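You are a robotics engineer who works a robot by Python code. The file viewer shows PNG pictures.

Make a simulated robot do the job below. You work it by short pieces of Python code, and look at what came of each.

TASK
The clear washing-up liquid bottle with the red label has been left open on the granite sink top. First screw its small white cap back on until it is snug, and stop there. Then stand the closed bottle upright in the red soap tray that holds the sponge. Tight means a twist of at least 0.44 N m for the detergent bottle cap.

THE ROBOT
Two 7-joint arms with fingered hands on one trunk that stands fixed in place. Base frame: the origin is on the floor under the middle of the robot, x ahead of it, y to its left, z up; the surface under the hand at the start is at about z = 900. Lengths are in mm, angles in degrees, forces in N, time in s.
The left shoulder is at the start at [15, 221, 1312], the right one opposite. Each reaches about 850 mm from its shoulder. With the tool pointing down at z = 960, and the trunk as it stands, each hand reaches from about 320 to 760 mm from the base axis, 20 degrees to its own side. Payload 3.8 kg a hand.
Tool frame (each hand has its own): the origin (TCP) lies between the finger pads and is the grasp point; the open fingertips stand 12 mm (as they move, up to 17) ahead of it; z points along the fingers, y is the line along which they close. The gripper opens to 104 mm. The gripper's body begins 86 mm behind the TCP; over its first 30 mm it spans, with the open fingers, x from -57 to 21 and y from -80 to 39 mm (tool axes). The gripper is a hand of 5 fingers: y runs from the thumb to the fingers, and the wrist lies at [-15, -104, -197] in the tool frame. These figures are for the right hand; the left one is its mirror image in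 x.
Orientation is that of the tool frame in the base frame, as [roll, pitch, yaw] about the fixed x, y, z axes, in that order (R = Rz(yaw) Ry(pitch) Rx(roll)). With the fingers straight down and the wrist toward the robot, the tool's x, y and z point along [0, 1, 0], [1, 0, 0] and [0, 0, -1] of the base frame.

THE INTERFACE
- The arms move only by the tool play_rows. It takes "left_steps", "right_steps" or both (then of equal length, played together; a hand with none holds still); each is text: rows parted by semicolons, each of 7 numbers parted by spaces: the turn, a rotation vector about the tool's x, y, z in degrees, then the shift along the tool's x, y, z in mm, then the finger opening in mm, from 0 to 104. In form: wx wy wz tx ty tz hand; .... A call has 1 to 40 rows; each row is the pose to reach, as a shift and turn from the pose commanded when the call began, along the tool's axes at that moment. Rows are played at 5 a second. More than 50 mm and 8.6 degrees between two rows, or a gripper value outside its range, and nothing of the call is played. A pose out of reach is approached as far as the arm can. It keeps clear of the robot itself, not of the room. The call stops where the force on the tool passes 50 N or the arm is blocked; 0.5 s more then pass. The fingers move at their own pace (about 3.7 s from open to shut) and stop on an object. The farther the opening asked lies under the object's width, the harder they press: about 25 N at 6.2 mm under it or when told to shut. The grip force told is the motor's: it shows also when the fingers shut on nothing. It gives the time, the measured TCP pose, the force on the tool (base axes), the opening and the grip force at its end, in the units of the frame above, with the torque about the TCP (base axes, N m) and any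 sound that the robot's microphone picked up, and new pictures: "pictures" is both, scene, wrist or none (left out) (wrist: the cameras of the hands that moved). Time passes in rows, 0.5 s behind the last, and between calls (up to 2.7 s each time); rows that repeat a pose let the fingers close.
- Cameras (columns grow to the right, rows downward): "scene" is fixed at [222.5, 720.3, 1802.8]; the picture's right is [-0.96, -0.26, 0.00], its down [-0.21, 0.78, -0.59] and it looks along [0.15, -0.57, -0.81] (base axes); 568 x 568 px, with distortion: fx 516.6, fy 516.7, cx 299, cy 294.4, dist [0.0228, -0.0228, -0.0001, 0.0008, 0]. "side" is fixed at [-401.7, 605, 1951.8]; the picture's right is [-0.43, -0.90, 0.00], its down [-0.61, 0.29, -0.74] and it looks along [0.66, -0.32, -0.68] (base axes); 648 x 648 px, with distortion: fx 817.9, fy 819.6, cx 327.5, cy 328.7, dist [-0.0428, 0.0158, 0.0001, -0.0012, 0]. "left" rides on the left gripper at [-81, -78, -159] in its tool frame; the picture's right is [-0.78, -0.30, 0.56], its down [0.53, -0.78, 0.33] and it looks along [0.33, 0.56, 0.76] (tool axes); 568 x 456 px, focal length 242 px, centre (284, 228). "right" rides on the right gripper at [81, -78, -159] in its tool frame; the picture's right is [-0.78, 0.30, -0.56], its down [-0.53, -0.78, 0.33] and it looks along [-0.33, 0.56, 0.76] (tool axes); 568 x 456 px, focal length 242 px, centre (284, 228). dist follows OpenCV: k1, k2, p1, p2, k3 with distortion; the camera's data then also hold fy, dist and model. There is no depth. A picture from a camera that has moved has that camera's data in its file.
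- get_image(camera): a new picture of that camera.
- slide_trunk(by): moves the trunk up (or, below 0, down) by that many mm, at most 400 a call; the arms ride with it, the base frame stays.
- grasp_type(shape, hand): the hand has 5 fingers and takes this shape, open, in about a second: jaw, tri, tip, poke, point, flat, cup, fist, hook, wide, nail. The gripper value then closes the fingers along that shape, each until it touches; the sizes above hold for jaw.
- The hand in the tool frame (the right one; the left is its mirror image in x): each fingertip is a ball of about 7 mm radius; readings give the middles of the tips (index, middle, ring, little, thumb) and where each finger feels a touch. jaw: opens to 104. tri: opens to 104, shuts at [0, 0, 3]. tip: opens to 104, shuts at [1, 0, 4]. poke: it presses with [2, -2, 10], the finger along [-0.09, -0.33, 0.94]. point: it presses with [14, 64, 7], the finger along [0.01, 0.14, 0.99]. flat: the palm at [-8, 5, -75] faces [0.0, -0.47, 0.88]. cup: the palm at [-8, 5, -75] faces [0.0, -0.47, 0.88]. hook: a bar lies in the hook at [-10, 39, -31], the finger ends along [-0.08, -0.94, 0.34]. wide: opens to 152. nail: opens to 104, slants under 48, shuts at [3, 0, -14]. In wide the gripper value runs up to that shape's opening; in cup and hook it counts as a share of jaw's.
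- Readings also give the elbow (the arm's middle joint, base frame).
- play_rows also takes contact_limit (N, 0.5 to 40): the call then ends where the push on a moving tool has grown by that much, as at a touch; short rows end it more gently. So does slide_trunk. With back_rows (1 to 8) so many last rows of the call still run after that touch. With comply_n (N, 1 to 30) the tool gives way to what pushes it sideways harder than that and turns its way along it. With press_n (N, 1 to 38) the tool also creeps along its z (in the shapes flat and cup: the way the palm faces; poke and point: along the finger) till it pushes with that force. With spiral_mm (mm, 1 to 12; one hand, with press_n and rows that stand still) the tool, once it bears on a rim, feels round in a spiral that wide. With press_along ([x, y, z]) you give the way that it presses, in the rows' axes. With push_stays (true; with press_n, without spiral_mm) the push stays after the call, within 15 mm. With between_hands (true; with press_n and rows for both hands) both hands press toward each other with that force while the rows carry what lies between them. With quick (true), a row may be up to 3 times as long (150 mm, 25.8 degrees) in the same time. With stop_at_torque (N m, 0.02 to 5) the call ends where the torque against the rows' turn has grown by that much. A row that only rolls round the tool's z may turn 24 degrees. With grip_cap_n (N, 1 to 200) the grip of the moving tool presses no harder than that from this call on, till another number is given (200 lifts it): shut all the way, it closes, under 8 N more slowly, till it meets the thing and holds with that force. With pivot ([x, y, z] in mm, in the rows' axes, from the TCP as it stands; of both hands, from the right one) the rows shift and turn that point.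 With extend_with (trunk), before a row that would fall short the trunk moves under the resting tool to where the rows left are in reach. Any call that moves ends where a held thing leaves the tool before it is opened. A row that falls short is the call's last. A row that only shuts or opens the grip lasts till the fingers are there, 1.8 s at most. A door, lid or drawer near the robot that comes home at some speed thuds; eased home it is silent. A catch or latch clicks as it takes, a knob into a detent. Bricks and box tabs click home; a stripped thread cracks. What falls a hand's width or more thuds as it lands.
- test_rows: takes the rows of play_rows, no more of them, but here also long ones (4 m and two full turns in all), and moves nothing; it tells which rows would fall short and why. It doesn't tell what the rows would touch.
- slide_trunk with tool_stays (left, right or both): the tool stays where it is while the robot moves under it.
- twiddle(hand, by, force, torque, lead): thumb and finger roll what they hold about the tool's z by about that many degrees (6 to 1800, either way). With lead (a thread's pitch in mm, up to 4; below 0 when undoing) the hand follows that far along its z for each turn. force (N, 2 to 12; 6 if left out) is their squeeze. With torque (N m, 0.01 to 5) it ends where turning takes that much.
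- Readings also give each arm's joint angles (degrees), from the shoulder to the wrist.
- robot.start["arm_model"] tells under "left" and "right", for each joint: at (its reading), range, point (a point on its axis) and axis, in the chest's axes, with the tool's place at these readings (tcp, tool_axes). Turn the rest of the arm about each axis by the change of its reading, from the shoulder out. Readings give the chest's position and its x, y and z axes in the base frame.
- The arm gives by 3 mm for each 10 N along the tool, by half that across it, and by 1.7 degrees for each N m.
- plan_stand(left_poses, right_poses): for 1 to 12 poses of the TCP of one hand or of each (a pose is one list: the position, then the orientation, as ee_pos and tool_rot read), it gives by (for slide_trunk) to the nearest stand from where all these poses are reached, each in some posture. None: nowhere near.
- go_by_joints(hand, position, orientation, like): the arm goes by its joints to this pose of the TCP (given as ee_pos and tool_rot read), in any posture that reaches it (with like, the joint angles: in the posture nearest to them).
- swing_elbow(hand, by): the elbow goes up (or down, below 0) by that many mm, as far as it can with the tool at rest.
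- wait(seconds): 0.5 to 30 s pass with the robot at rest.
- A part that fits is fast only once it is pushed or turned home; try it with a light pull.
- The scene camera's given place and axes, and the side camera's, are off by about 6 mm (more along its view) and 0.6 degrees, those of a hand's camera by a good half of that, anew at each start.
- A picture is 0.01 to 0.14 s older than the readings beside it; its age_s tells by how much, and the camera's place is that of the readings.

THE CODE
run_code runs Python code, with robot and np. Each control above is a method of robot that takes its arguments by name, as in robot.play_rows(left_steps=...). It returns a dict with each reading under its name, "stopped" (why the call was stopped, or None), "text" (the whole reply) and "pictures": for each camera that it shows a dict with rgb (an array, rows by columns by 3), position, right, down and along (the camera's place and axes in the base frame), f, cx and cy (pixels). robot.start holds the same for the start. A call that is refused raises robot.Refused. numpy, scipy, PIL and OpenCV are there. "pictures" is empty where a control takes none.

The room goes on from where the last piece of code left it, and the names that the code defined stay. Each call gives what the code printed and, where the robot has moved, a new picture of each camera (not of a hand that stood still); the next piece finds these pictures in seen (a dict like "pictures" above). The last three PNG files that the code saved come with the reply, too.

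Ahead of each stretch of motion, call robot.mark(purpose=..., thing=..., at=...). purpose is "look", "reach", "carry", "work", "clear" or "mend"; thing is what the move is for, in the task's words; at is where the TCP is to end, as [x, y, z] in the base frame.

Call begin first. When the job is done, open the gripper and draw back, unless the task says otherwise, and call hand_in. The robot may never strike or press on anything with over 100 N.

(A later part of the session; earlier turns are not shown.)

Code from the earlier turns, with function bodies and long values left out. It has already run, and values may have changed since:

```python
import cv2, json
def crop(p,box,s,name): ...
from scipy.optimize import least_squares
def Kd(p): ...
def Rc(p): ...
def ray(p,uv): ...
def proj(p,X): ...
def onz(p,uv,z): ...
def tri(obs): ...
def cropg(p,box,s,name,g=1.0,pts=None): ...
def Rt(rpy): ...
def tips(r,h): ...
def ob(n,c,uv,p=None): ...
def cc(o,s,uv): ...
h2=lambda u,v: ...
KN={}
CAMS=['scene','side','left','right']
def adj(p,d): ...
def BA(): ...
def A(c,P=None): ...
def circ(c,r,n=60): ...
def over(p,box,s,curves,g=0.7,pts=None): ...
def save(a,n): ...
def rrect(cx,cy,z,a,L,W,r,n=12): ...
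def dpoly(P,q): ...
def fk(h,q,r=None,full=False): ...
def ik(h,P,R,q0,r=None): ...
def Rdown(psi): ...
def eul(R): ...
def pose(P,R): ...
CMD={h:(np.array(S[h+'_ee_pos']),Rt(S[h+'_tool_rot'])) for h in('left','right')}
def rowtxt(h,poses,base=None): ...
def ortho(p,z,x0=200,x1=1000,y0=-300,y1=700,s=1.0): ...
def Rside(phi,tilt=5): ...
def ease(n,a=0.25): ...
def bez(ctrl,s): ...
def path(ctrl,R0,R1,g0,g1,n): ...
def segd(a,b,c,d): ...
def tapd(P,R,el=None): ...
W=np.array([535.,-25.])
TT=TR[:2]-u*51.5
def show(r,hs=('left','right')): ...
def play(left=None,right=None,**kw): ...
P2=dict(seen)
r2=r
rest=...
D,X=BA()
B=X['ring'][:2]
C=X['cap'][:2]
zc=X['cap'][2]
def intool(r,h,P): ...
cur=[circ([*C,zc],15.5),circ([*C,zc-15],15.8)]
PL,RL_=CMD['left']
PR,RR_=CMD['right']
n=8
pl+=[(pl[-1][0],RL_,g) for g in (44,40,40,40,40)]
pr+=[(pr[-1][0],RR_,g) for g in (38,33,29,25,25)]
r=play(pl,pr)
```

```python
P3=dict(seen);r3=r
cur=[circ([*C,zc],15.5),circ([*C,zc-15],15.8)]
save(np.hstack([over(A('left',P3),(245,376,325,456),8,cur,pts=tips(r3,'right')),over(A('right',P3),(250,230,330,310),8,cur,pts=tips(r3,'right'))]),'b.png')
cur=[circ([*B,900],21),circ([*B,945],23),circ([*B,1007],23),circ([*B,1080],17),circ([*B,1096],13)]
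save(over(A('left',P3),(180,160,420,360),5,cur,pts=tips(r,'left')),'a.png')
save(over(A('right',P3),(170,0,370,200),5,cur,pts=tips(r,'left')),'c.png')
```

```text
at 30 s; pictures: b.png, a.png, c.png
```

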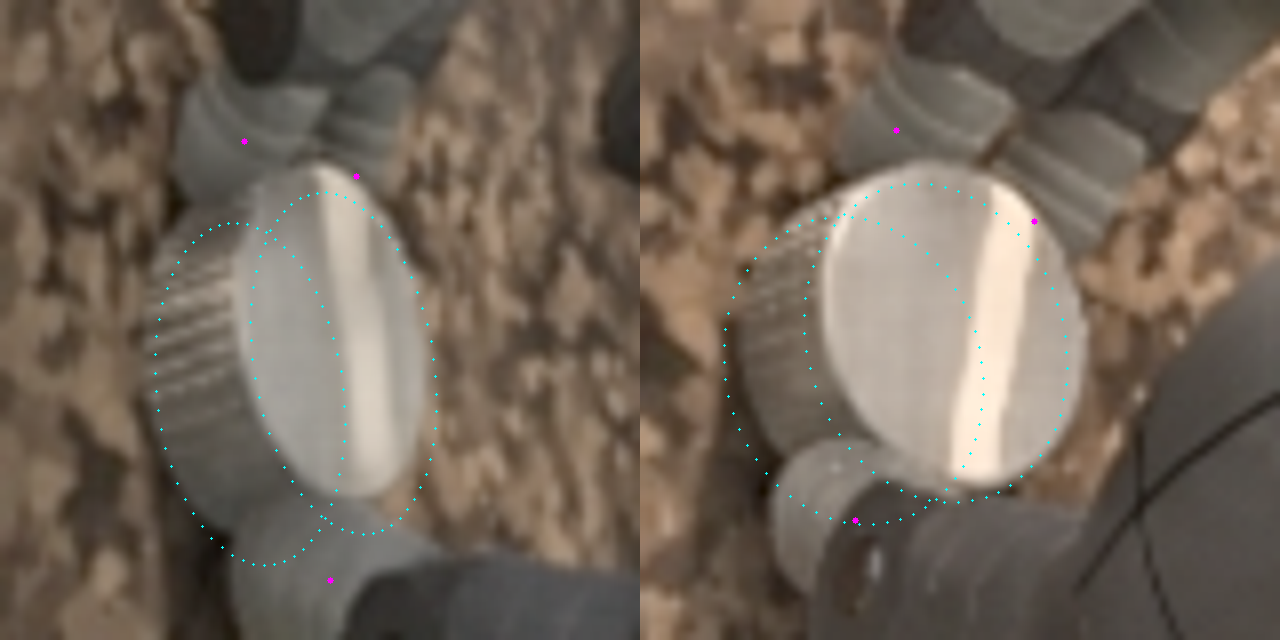

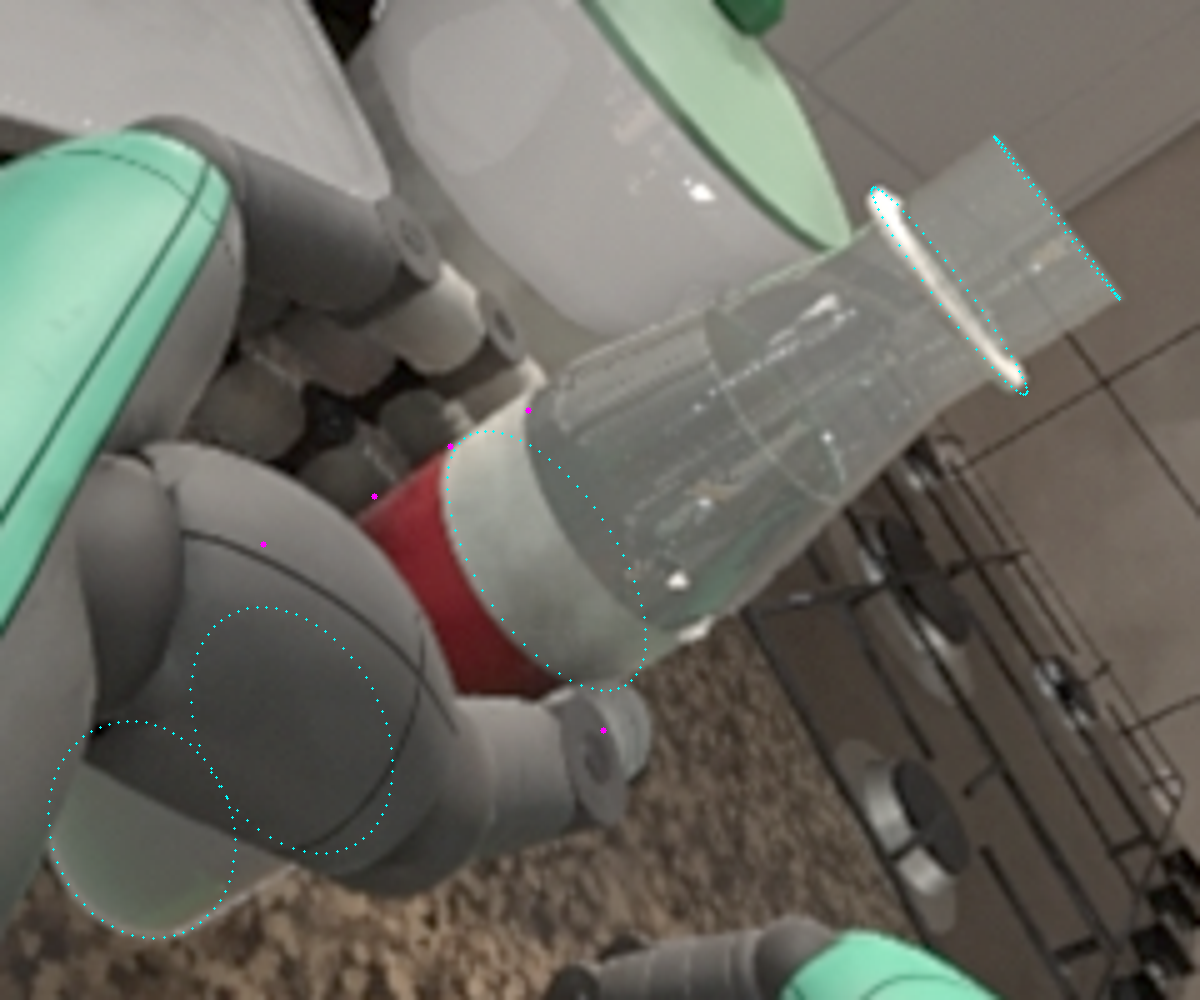

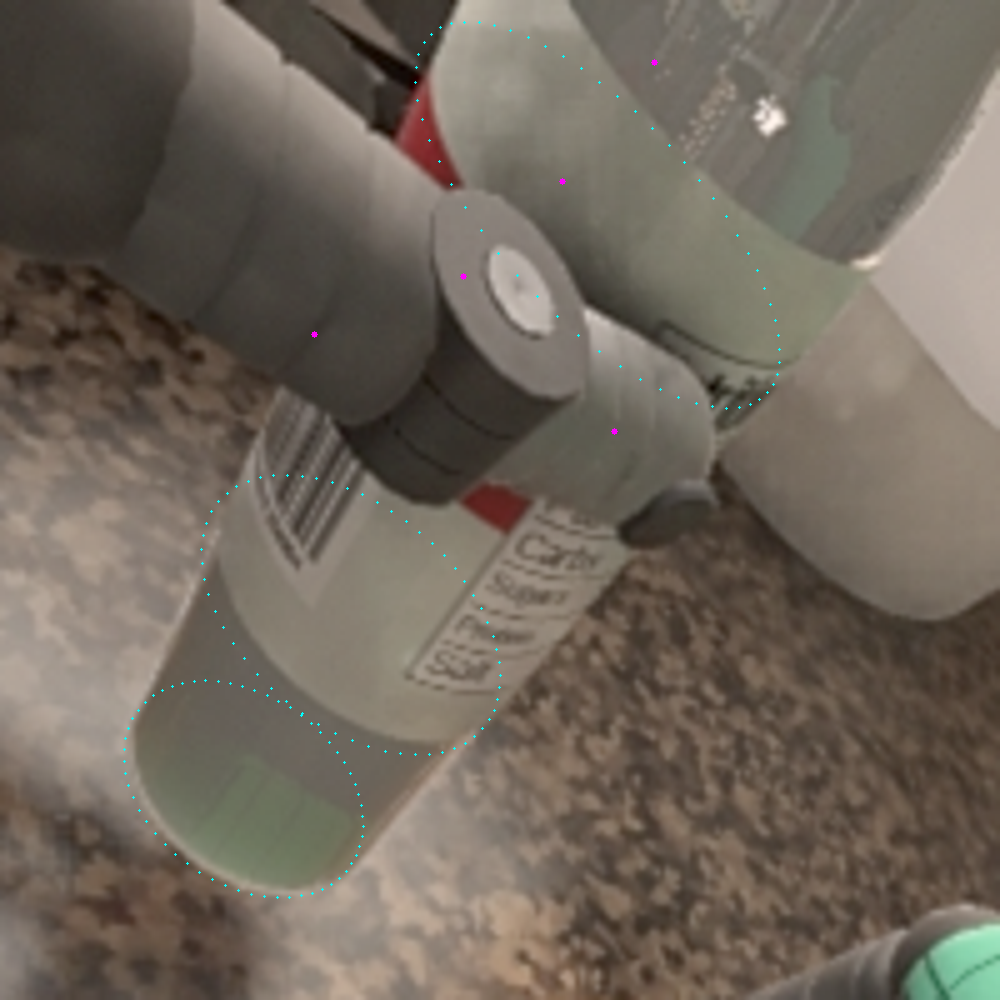

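```python
PL,RL_=CMD['left'];PR,RR_=CMD['right']
n=13
Hw=np.array([*W,1132.])
pr=path([PR,PR+[0,0,130],[600,-60,1132],Hw],RR_,Rdown(28),25,25,n)
pl=[(PL,RL_,32)]*n
robot.mark(purpose='carry',thing='white cap',at=[float(a) for a in Hw])
r=play(pl,pr);print(r['text'])
```

```text
time: 32.9
left_ee_pos: [683.5, 31.4, 1004.5]
left_tool_rot: [178.5, 84.9, 120.4]
left_force: [0.3, -0.1, 0.5]
left_wrist_torque: [0.01, -0.07, -0.01]
left_gripper_width: 36.5
left_grip_force: 18.2
left_shape: jaw
left_fingertips: [[-4.7, 25.5, 4.7], [11.1, 27.4, 3.8], [26.2, 27.1, 0.2], [42.9, 23.5, -12.1], [-0.4, -26.1, 3.1]]
left_touch: [[-4.2, 21.3, 2.9], [11.0, 22.7, 3.9], [27.2, 22.1, 0.5], -, [0.4, -21.2, 2.2]]
left_joint angles: [28.1, 0.1, -15.5, 58.6, 104.4, -7.8, -11.1]
left_elbow: [172.1, 212.1, 1065.0]
right_ee_pos: [534.4, -25.1, 1130.3]
right_tool_rot: [-179.8, -0.1, 117.9]
right_force: [-0.5, -0.1, -0.4]
right_wrist_torque: [-0.01, -0.02, -0.03]
right_gripper_width: 25.7
right_grip_force: 5.2
right_shape: tri
right_fingertips: [[9.3, 20.8, 4.2], [-8.9, 20.4, 4.0], [-25.7, -3.5, -64.5], [-37.4, -5.8, -70.3], [0.5, -19.8, 3.1]]
right_touch: [[5.5, 15.7, 4.0], [-6.8, 15.5, 4.4], -, -, [-1.1, -13.4, 3.2]]
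right_joint angles: [80.4, 33.5, -74.7, 97.1, -118.4, 69.8, -144.3]
right_elbow: [269.9, -356.9, 1271.5]
left joints allow a turn about the tool's z of: [0.0, 0.0]
right joints allow a turn about the tool's z of: [130.0, -20.0]
trunk travel left (down, up): [-383.0, 74.0]
chest position: [-25.6, 0.5, 1312.9]
chest axes: [[0.9999, 0.0, -0.0158], [0.0, 1.0, 0.0], [0.0158, 0.0, 0.9999]]
at 33 s; pictures: scene, right, side
```

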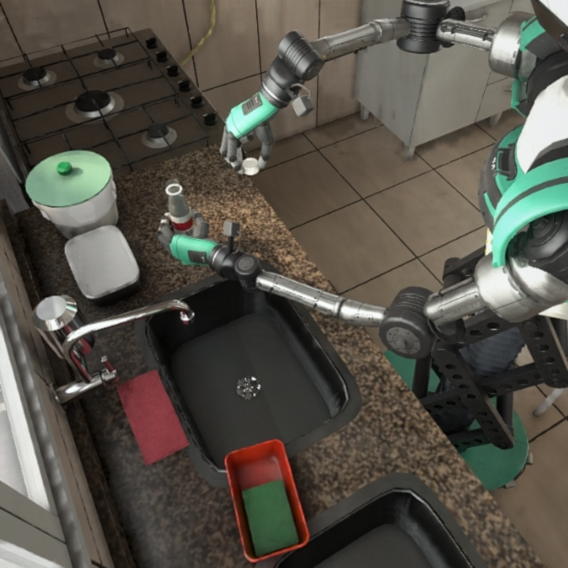

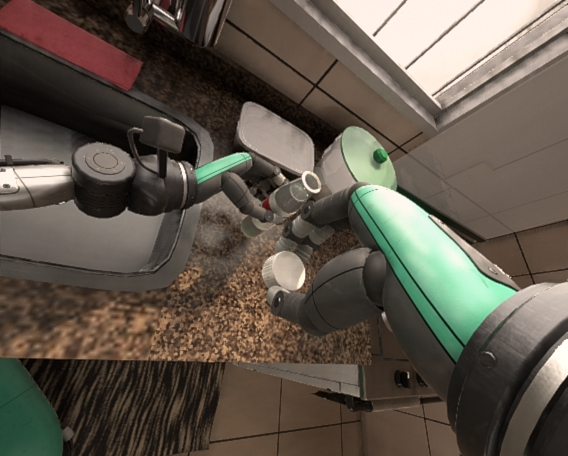

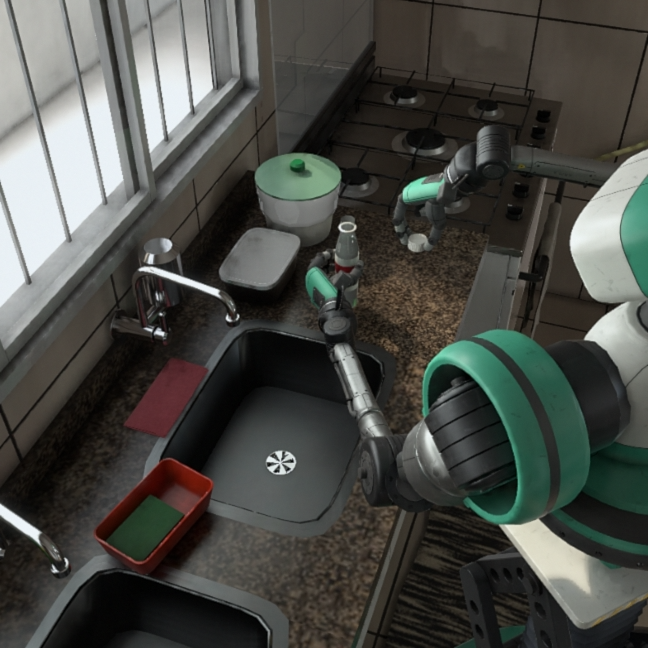

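```python
P4=dict(seen);r4=r
P4['left']=robot.get_image(camera='left')['pictures']['left']
def circ3(c,nv,r,n=60):
    nv=np.array(nv,float);nv/=np.linalg.norm(nv);a=np.cross(nv,[0,1,0.01]);a/=np.linalg.norm(a);b=np.cross(nv,a);t=np.linspace(0,2*np.pi,n)[:,None]
    return np.array(c)+r*(a*np.cos(t)+b*np.sin(t))
def zoom(p,c,half,curves=(),size=600,pts=None,g=0.7):
    # virtual upright camera looking at c; returns image and the virtual camera
    o=np.array(p['position']);z=np.array(c)-o;d=np.linalg.norm(z);z/=d;x=np.cross(z,[0,0,1.]);x/=np.linalg.norm(x);y=np.cross(z,x)
    f=size/2/(half/d);V={'position':o,'right':x,'down':y,'along':z,'f':f,'cx':size/2,'cy':size/2}
    U,Vv=np.meshgrid(np.arange(size)+.5,np.arange(size)+.5)
    Xs=o+d*(z+((U.ravel()-size/2)/f)[:,None]*x+((Vv.ravel()-size/2)/f)[:,None]*y)
    uv=proj(p,Xs).reshape(size,size,2).astype(np.float32)-.5
    a=cv2.remap(((p['rgb']/255.)**g*255).astype(np.uint8),uv[...,0],uv[...,1],cv2.INTER_CUBIC)
    V['rgb']=a.copy()
    for cv in curves:
        for u_,v_ in proj(V,cv): cv2.circle(a,(int(u_),int(v_)),1,(0,255,255),-1)
    if pts is not None:
        for u_,v_ in proj(V,pts): cv2.circle(a,(int(u_),int(v_)),3,(255,0,255),-1)
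    return a,V
c=np.array(r4['right_ee_pos'])+[0,0,-4]
Z={k:zoom(A(k,P4),c,35) for k in CAMS}
save(np.vstack([np.hstack([Z['left'][0],Z['right'][0]]),np.hstack([Z['scene'][0],Z['side'][0]])]),'a.png')
cur=[circ([*B,900],21),circ([*B,1007],22),circ([*B,1080],17),circ([*B,1096],13)]
save(over(A('left',P4),(168,140,568,456),3,cur),'b.png')
```

```text
at 36 s; pictures: a.png, b.png
```

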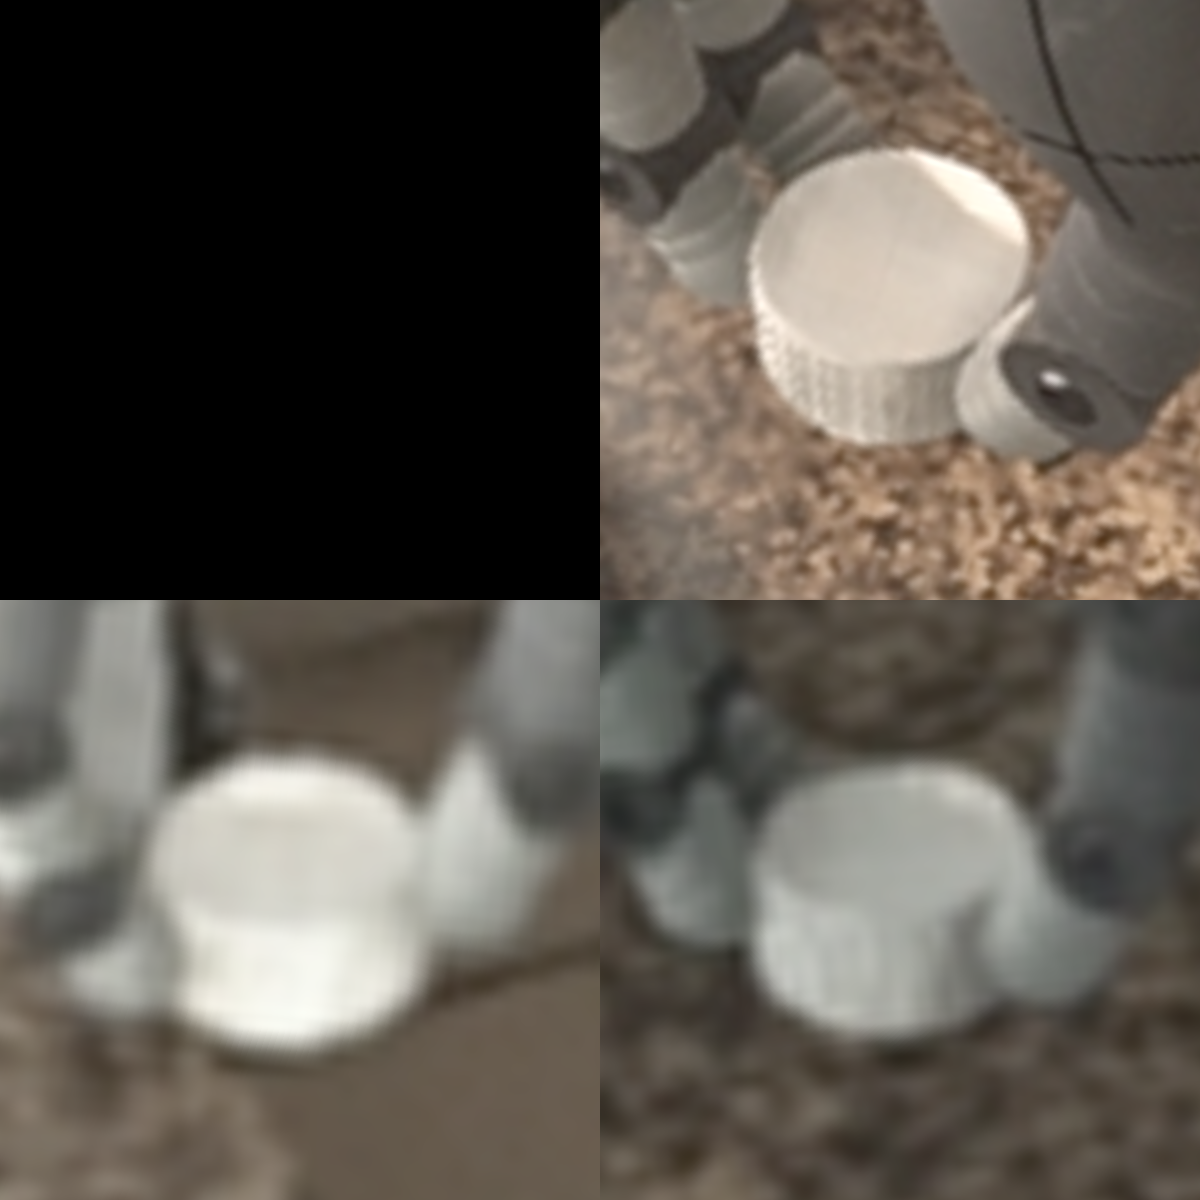

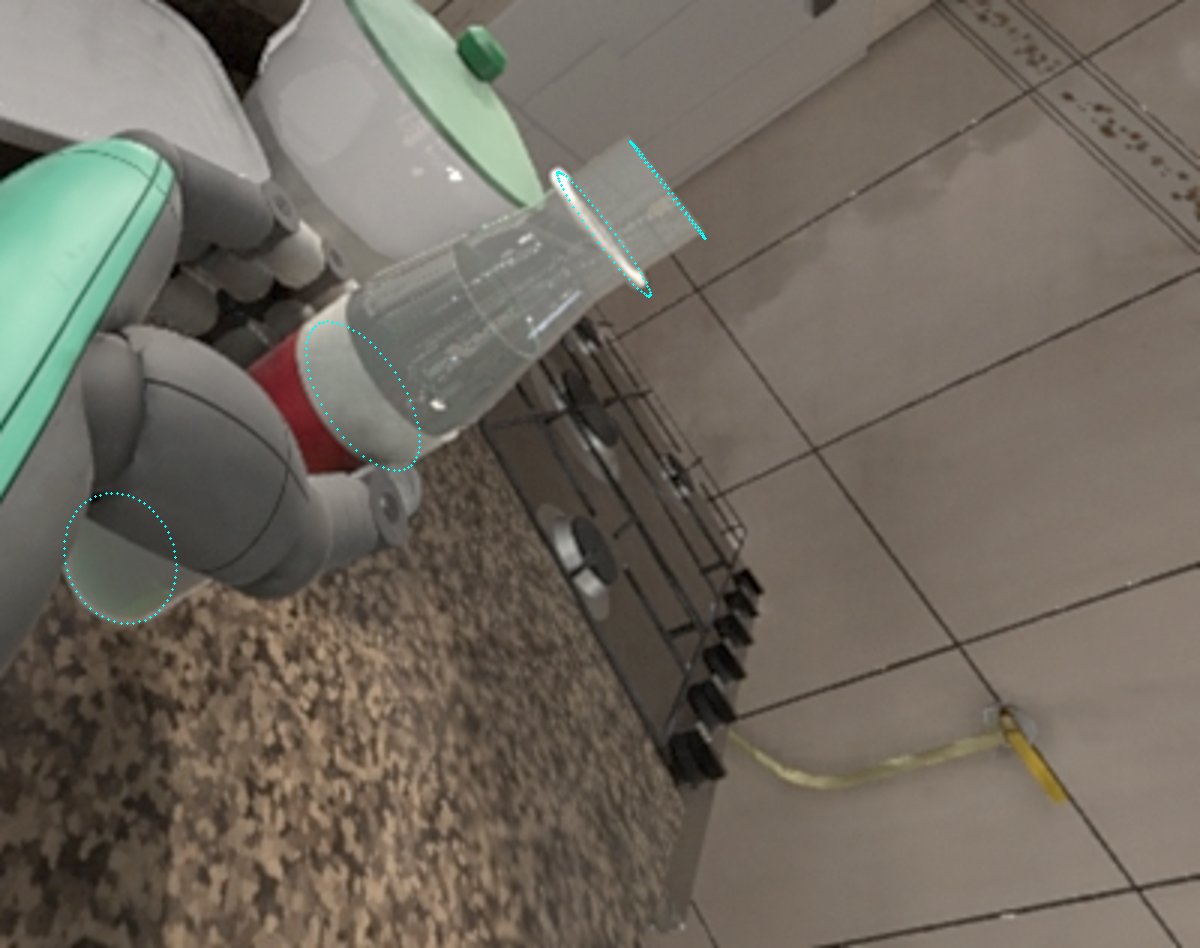

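```python
PL,RL_=CMD['left'];dW=np.array([*(np.array(r4['right_ee_pos'][:2])-B),0])
pl=path([PL,PL+[0,0,18],PL+dW*0.5+[0,0,2],PL+dW+[0,0,18],PL+dW],RL_,RL_,32,32,15)
print(max(p[0][2] for p in pl)-PL[2])
robot.mark(purpose='carry',thing='washing-up liquid bottle, to under the cap',at=[float(a) for a in PL+dW])
r=play(pl+[pl[-1]]*2);print(r['text'])
```

```text
9.73857834539217
time: 39.5
left_ee_pos: [532.1, -25.6, 1005.8]
left_tool_rot: [179.6, 84.9, 121.6]
left_force: [0.0, -0.2, 1.2]
left_mean force: [0.29, -0.08, 0.17]
left_wrist_torque: [0.02, -0.01, -0.01]
left_gripper_width: 35.9
left_grip_force: 15.2
left_shape: jaw
left_fingertips: [[-5.4, 26.1, 4.3], [11.1, 27.4, 3.8], [27.9, 26.1, 0.4], [43.0, 23.2, -12.4], [-0.4, -26.1, 3.1]]
left_touch: [[-6.2, 21.4, 2.4], [10.6, 21.7, 4.2], [28.2, 21.0, 1.1], -, [0.2, -21.5, 2.9]]
left_joint angles: [15.9, 23.0, -49.0, 94.4, 120.1, 25.4, -5.4]
left_elbow: [104.2, 315.9, 1050.1]
right_ee_pos: [534.9, -26.1, 1129.4]
right_tool_rot: [179.9, 0.0, 117.9]
right_force: [0.1, -0.5, 0.6]
right_mean force: [0.16, -0.01, -0.25]
right_wrist_torque: [-0.02, 0.03, 0.01]
right_gripper_width: 24.7
right_grip_force: 3.8
right_shape: tri
right_fingertips: [[7.7, 19.2, 3.5], [-8.9, 20.4, 4.0], [-24.7, -5.6, -63.6], [-36.8, -6.2, -68.9], [0.5, -19.8, 3.1]]
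right_touch: [[6.0, 14.8, 4.4], [-6.8, 14.6, 4.2], -, -, [0.9, -14.2, 3.0]]
right_joint angles: [80.3, 33.6, -74.8, 97.3, -118.9, 69.4, -144.0]
right_elbow: [270.2, -360.4, 1274.8]
left joints allow a turn about the tool's z of: [270.0, -30.0]
trunk travel left (down, up): [-383.0, 74.0]
chest position: [-25.8, 0.4, 1312.9]
chest axes: [[0.9999, 0.0, -0.0156], [0.0, 1.0, 0.0], [0.0156, 0.0, 0.9999]]
at 40 s; pictures: scene, left, side
```

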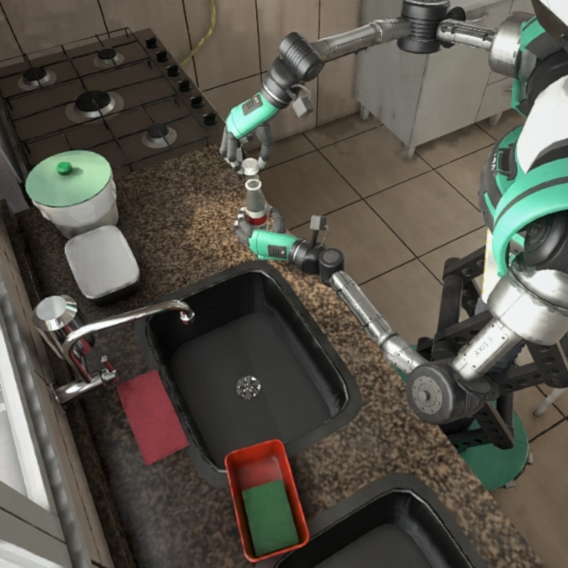

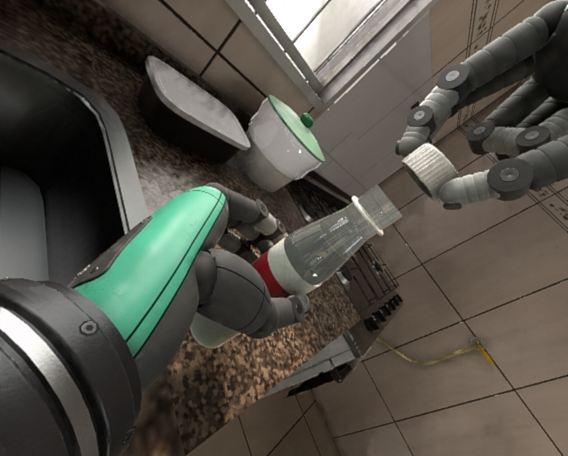

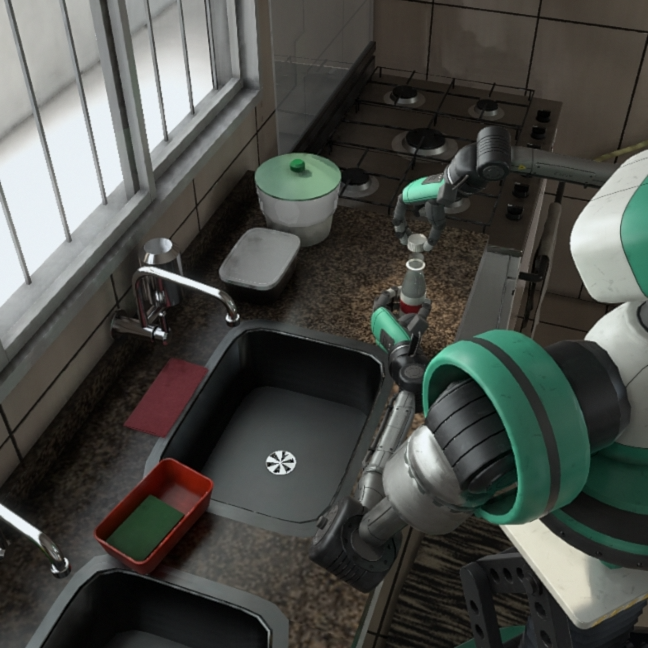

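```python
P5=dict(seen);r5=r
g=robot.get_image(camera='right');P5['right']=g['pictures']['right']
print({k:v for k,v in g.items() if 'grip' in k})
c=np.array([533,-25.5,1106.])
def quad(P,c,half,curves=(),name='a.png',size=700,pts=None):
    Z={k:zoom(A(k,P),c,half,curves,size=size,pts=pts) for k in CAMS}
    save(np.vstack([np.hstack([Z['left'][0],Z['right'][0]]),np.hstack([Z['scene'][0],Z['side'][0]])]),name)
    return {k:Z[k][1] for k in Z}
V5=quad(P5,c,40)
```

```text
{}
at 42 s; pictures: a.png
```

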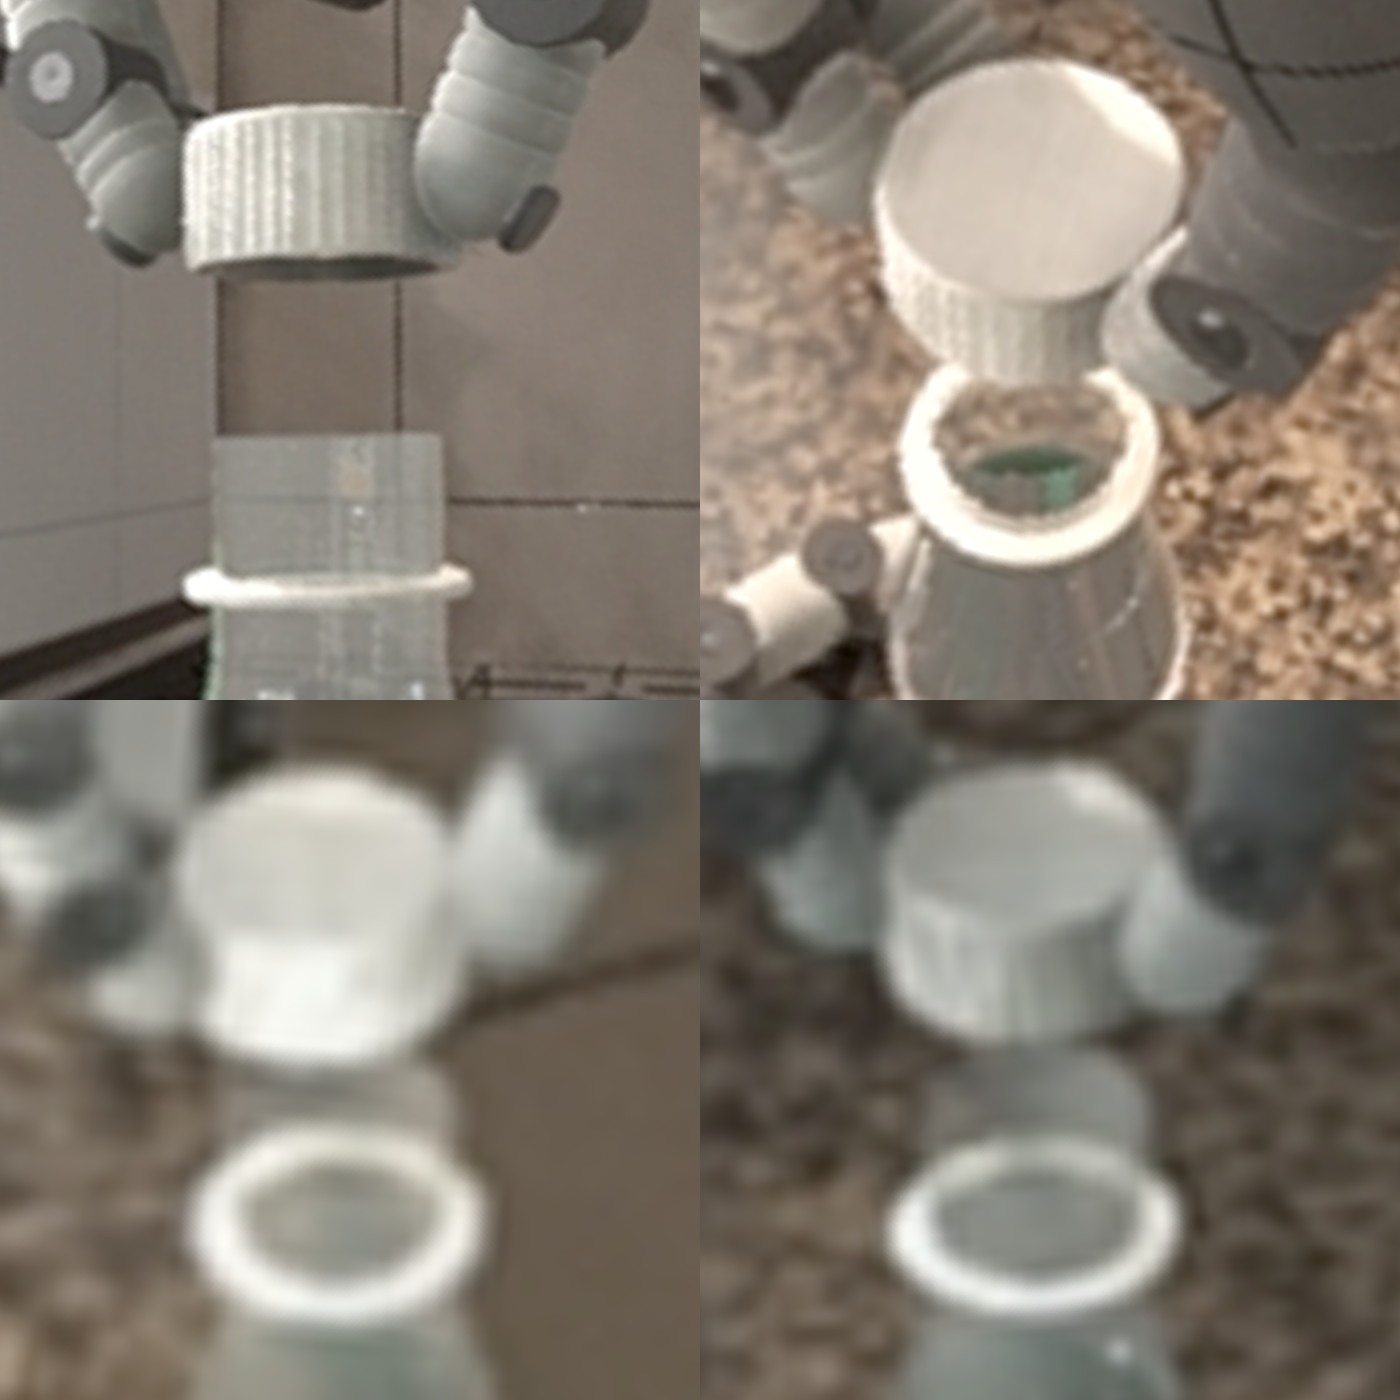

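```python
OFF={'left':(0,0),'right':(700,0),'scene':(0,700),'side':(700,700)}
def q_(k,uv): return (uv[0]-OFF[k][0],uv[1]-OFF[k][1])
ring=tri([(V5[k],q_(k,uv)) for k,uv in dict(left=(328,582),right=(1030,452),scene=(339,1222),side=(1035,1226)).items()])
top=tri([(V5[k],q_(k,uv)) for k,uv in dict(left=(322,123),right=(1030,180),scene=(315,862),side=(1025,843)).items()])
print(ring,top)
print(tri([(V5[k],q_(k,uv)) for k,uv in dict(left=(328,582),right=(1030,452)).items()]),tri([(V5[k],q_(k,uv)) for k,uv in dict(left=(322,123),right=(1030,180)).items()]))
tp=[('right',q) for q in [(878,195),(895,130),(950,80),(1040,58),(1120,78),(1183,165),(1160,240),(1100,288),(1025,301),(950,288),(900,250)]]+[('left',q) for q in [(215,113),(270,106),(330,104),(400,108)]]
bt=[('left',q) for q in [(215,262),(270,257),(330,256),(400,258),(260,279),(330,279),(400,276),(187,268),(461,263)]]+[('right',q) for q in [(900,315),(935,355),(1030,385),(1085,374)]]
def f(x):
    nv=np.array([x[3],x[4],1]);nv/=np.linalg.norm(nv)
    T_=circ3(x[:3],nv,x[5],120);B_=circ3(x[:3]-nv*x[7],nv,x[6],120)
    o=lambda k:(x[8:11] if k=='right' else np.zeros(3))
    return [dpoly(proj(V5[k],T_+o(k)),np.array(q_(k,q))) for k,q in tp]+[dpoly(proj(V5[k],B_+o(k)),np.array(q_(k,q))) for k,q in bt]+list(x[8:11]*1.5)
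s=least_squares(f,[*top[0],0,0,15.5,15.8,16,0,0,0]);print(s.x,np.degrees(s.x[3:5]),np.abs(s.fun).max());cf=s.x
nv=np.array([cf[3],cf[4],1]);nv/=np.linalg.norm(nv)
V5=quad(P5,c,40,[circ3(cf[:3],nv,cf[5]),circ3(cf[:3]-nv*cf[7],nv,cf[6]),circ(ring[0],16.5),circ(ring[0]+[0,0,16.5],13)])
cur=[circ([*ring[0][:2],901],21),circ([*ring[0][:2],1007],22),circ(ring[0],17)]
_=quad(P5,[*ring[0][:2],1000],120,cur,'b.png',600)
```

```text
(array([ 534.31,  -23.84, 1080.15]), [0.7, 0.6, 0.7, 0.4]) (array([ 537.25,  -24.76, 1132.91]), [0.5, 0.1, 0.3, 0.2])
(array([ 535.02,  -23.65, 1079.54]), [0.1, 0.1]) (array([ 537.55,  -24.66, 1132.74]), [0.2, 0.2])
[ 537.89  -24.49 1131.92    0.      0.02   15.92   15.94   16.21    1.08   -0.84   -0.45] [0.18 1.13] 3.082247992289176
at 42 s; pictures: a.png, b.png
```

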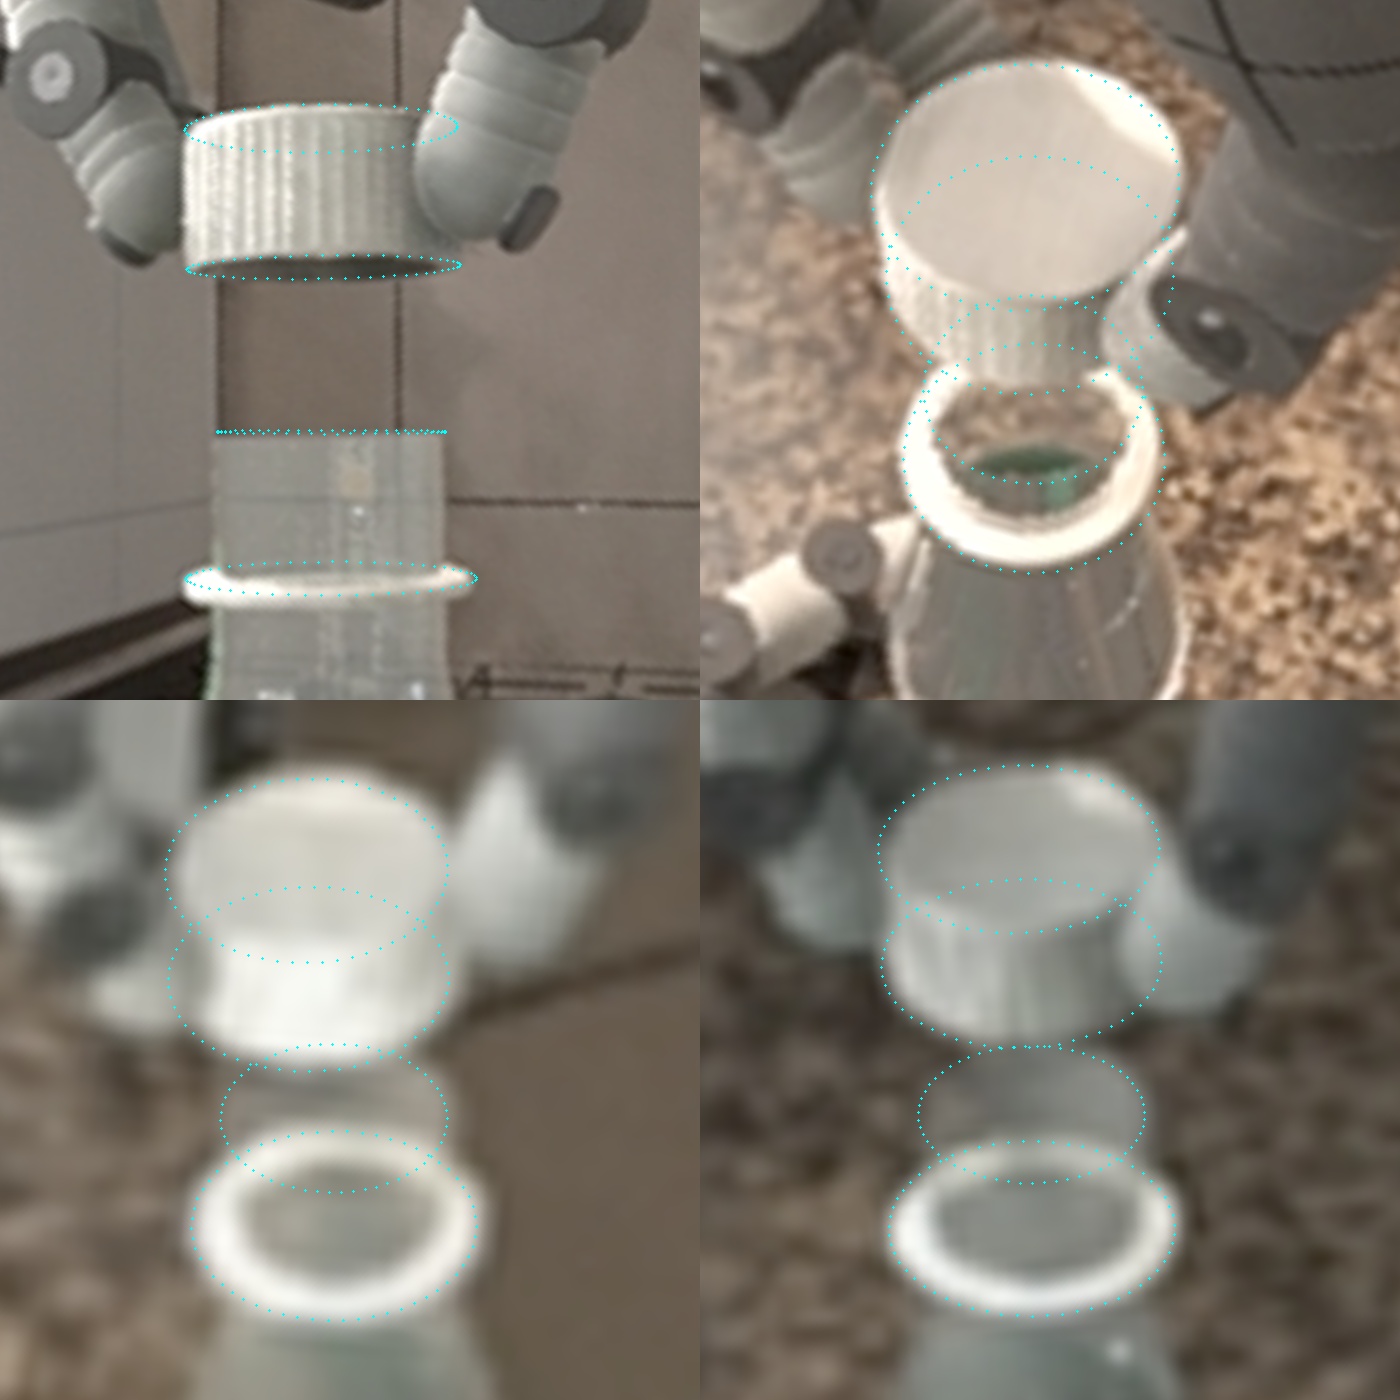

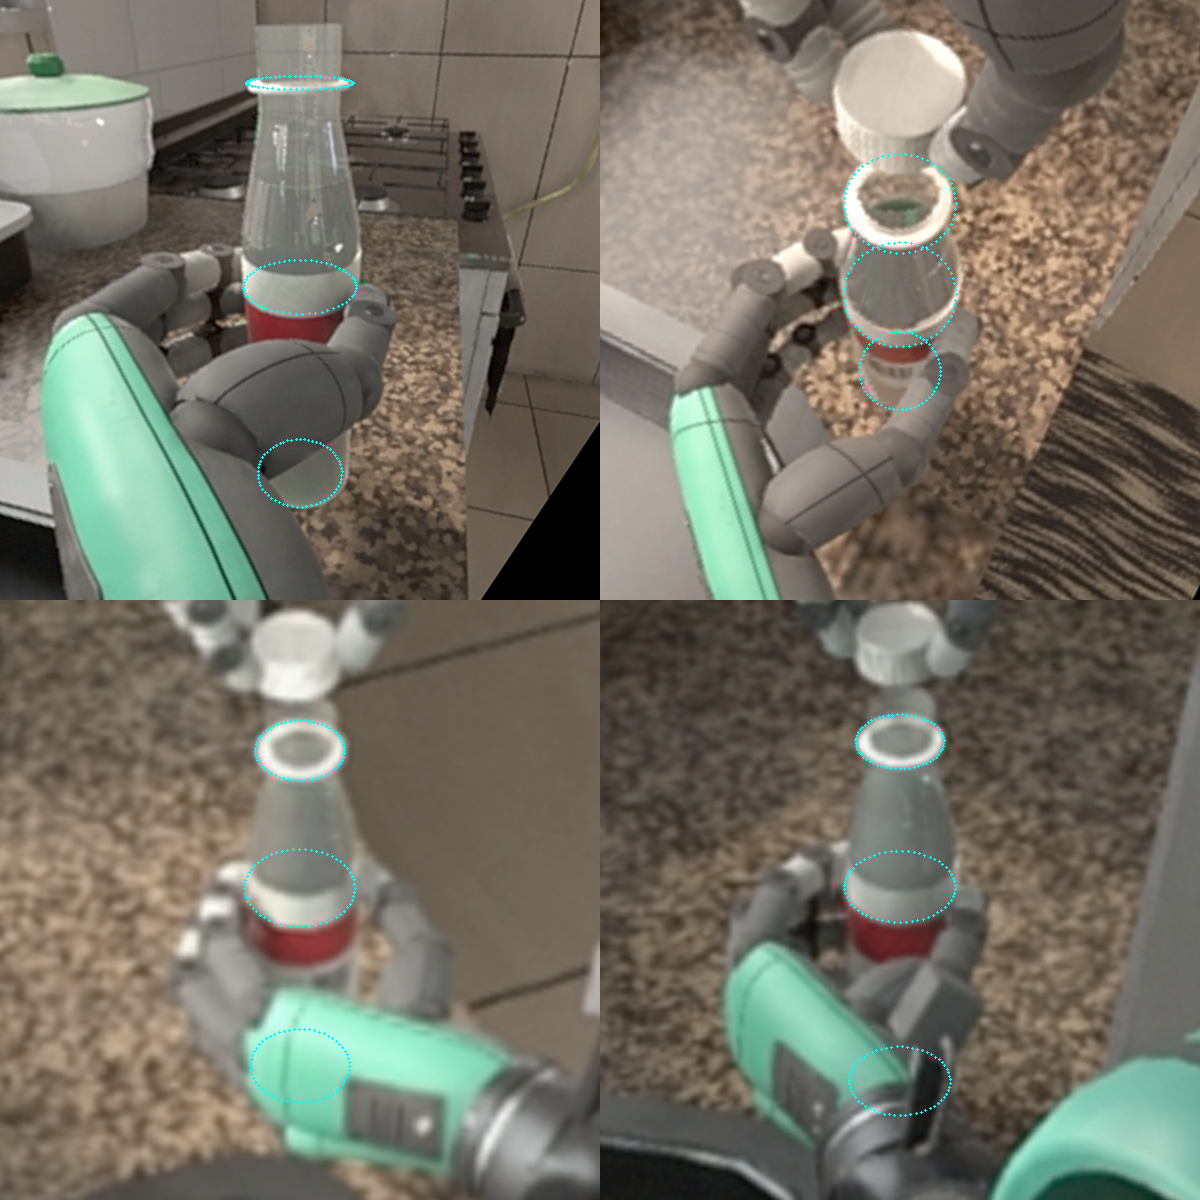

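```python
PR,RR_=CMD['right']
d=np.array([-2.6,1.2,-16.5])
pr=[(PR+d*s,RR_,22) for s in ease(6)]
robot.mark(purpose='carry',thing='white cap, onto the bottle neck',at=[532.5,-25.,1100.])
r=play(None,pr,pictures='both');print(r['text']);r6=r
P6=dict(r['pictures']);print(P6.keys())
for k in CAMS:
    P6[k]=robot.get_image(camera=k)['pictures'][k]
V6=quad(P6,[534.5,-23.7,1100],35)
```

```text
time: 43.9
left_ee_pos: [532.0, -25.6, 1006.0]
left_tool_rot: [178.4, 84.9, 120.3]
left_force: [0.8, 0.0, 2.1]
left_wrist_torque: [0.04, 0.01, -0.02]
left_gripper_width: 35.9
left_grip_force: 14.8
left_shape: jaw
left_fingertips: [[-5.4, 26.1, 4.3], [11.1, 27.4, 3.8], [27.3, 26.1, -0.1], [43.0, 23.2, -12.4], [-0.4, -26.1, 3.1]]
left_touch: [[-6.4, 21.9, 3.8], [11.3, 21.0, 4.0], [27.0, 20.7, 1.2], -, [-0.4, -21.0, 2.4]]
left_joint angles: [15.9, 23.1, -49.0, 94.4, 120.1, 25.4, -5.4]
left_elbow: [104.2, 315.9, 1050.1]
right_ee_pos: [533.8, -22.9, 1114.8]
right_tool_rot: [179.8, 0.0, 117.9]
right_force: [-0.2, 0.8, -0.1]
right_wrist_torque: [-0.03, 0.01, 0.0]
right_gripper_width: 24.9
right_grip_force: 11.3
right_shape: tri
right_fingertips: [[8.7, 18.5, 3.5], [-8.0, 18.9, 4.1], [-25.5, -3.8, -66.6], [-37.8, -4.7, -70.6], [0.5, -19.8, 3.1]]
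right_touch: [[7.4, 15.9, 3.8], [-6.4, 15.4, 4.4], -, -, [0.3, -14.5, 3.4]]
right_joint angles: [78.9, 33.7, -75.7, 97.7, -120.4, 68.1, -143.2]
right_elbow: [268.3, -361.7, 1261.2]
right joints allow a turn about the tool's z of: [140.0, -20.0]
trunk travel left (down, up): [-383.0, 74.0]
chest position: [-25.9, 0.5, 1312.9]
chest axes: [[0.9999, 0.0, -0.0155], [0.0, 1.0, 0.0], [0.0155, 0.0, 0.9999]]
dict_keys(['scene', 'right'])
at 44 s; pictures: scene, right, side, a.png
```

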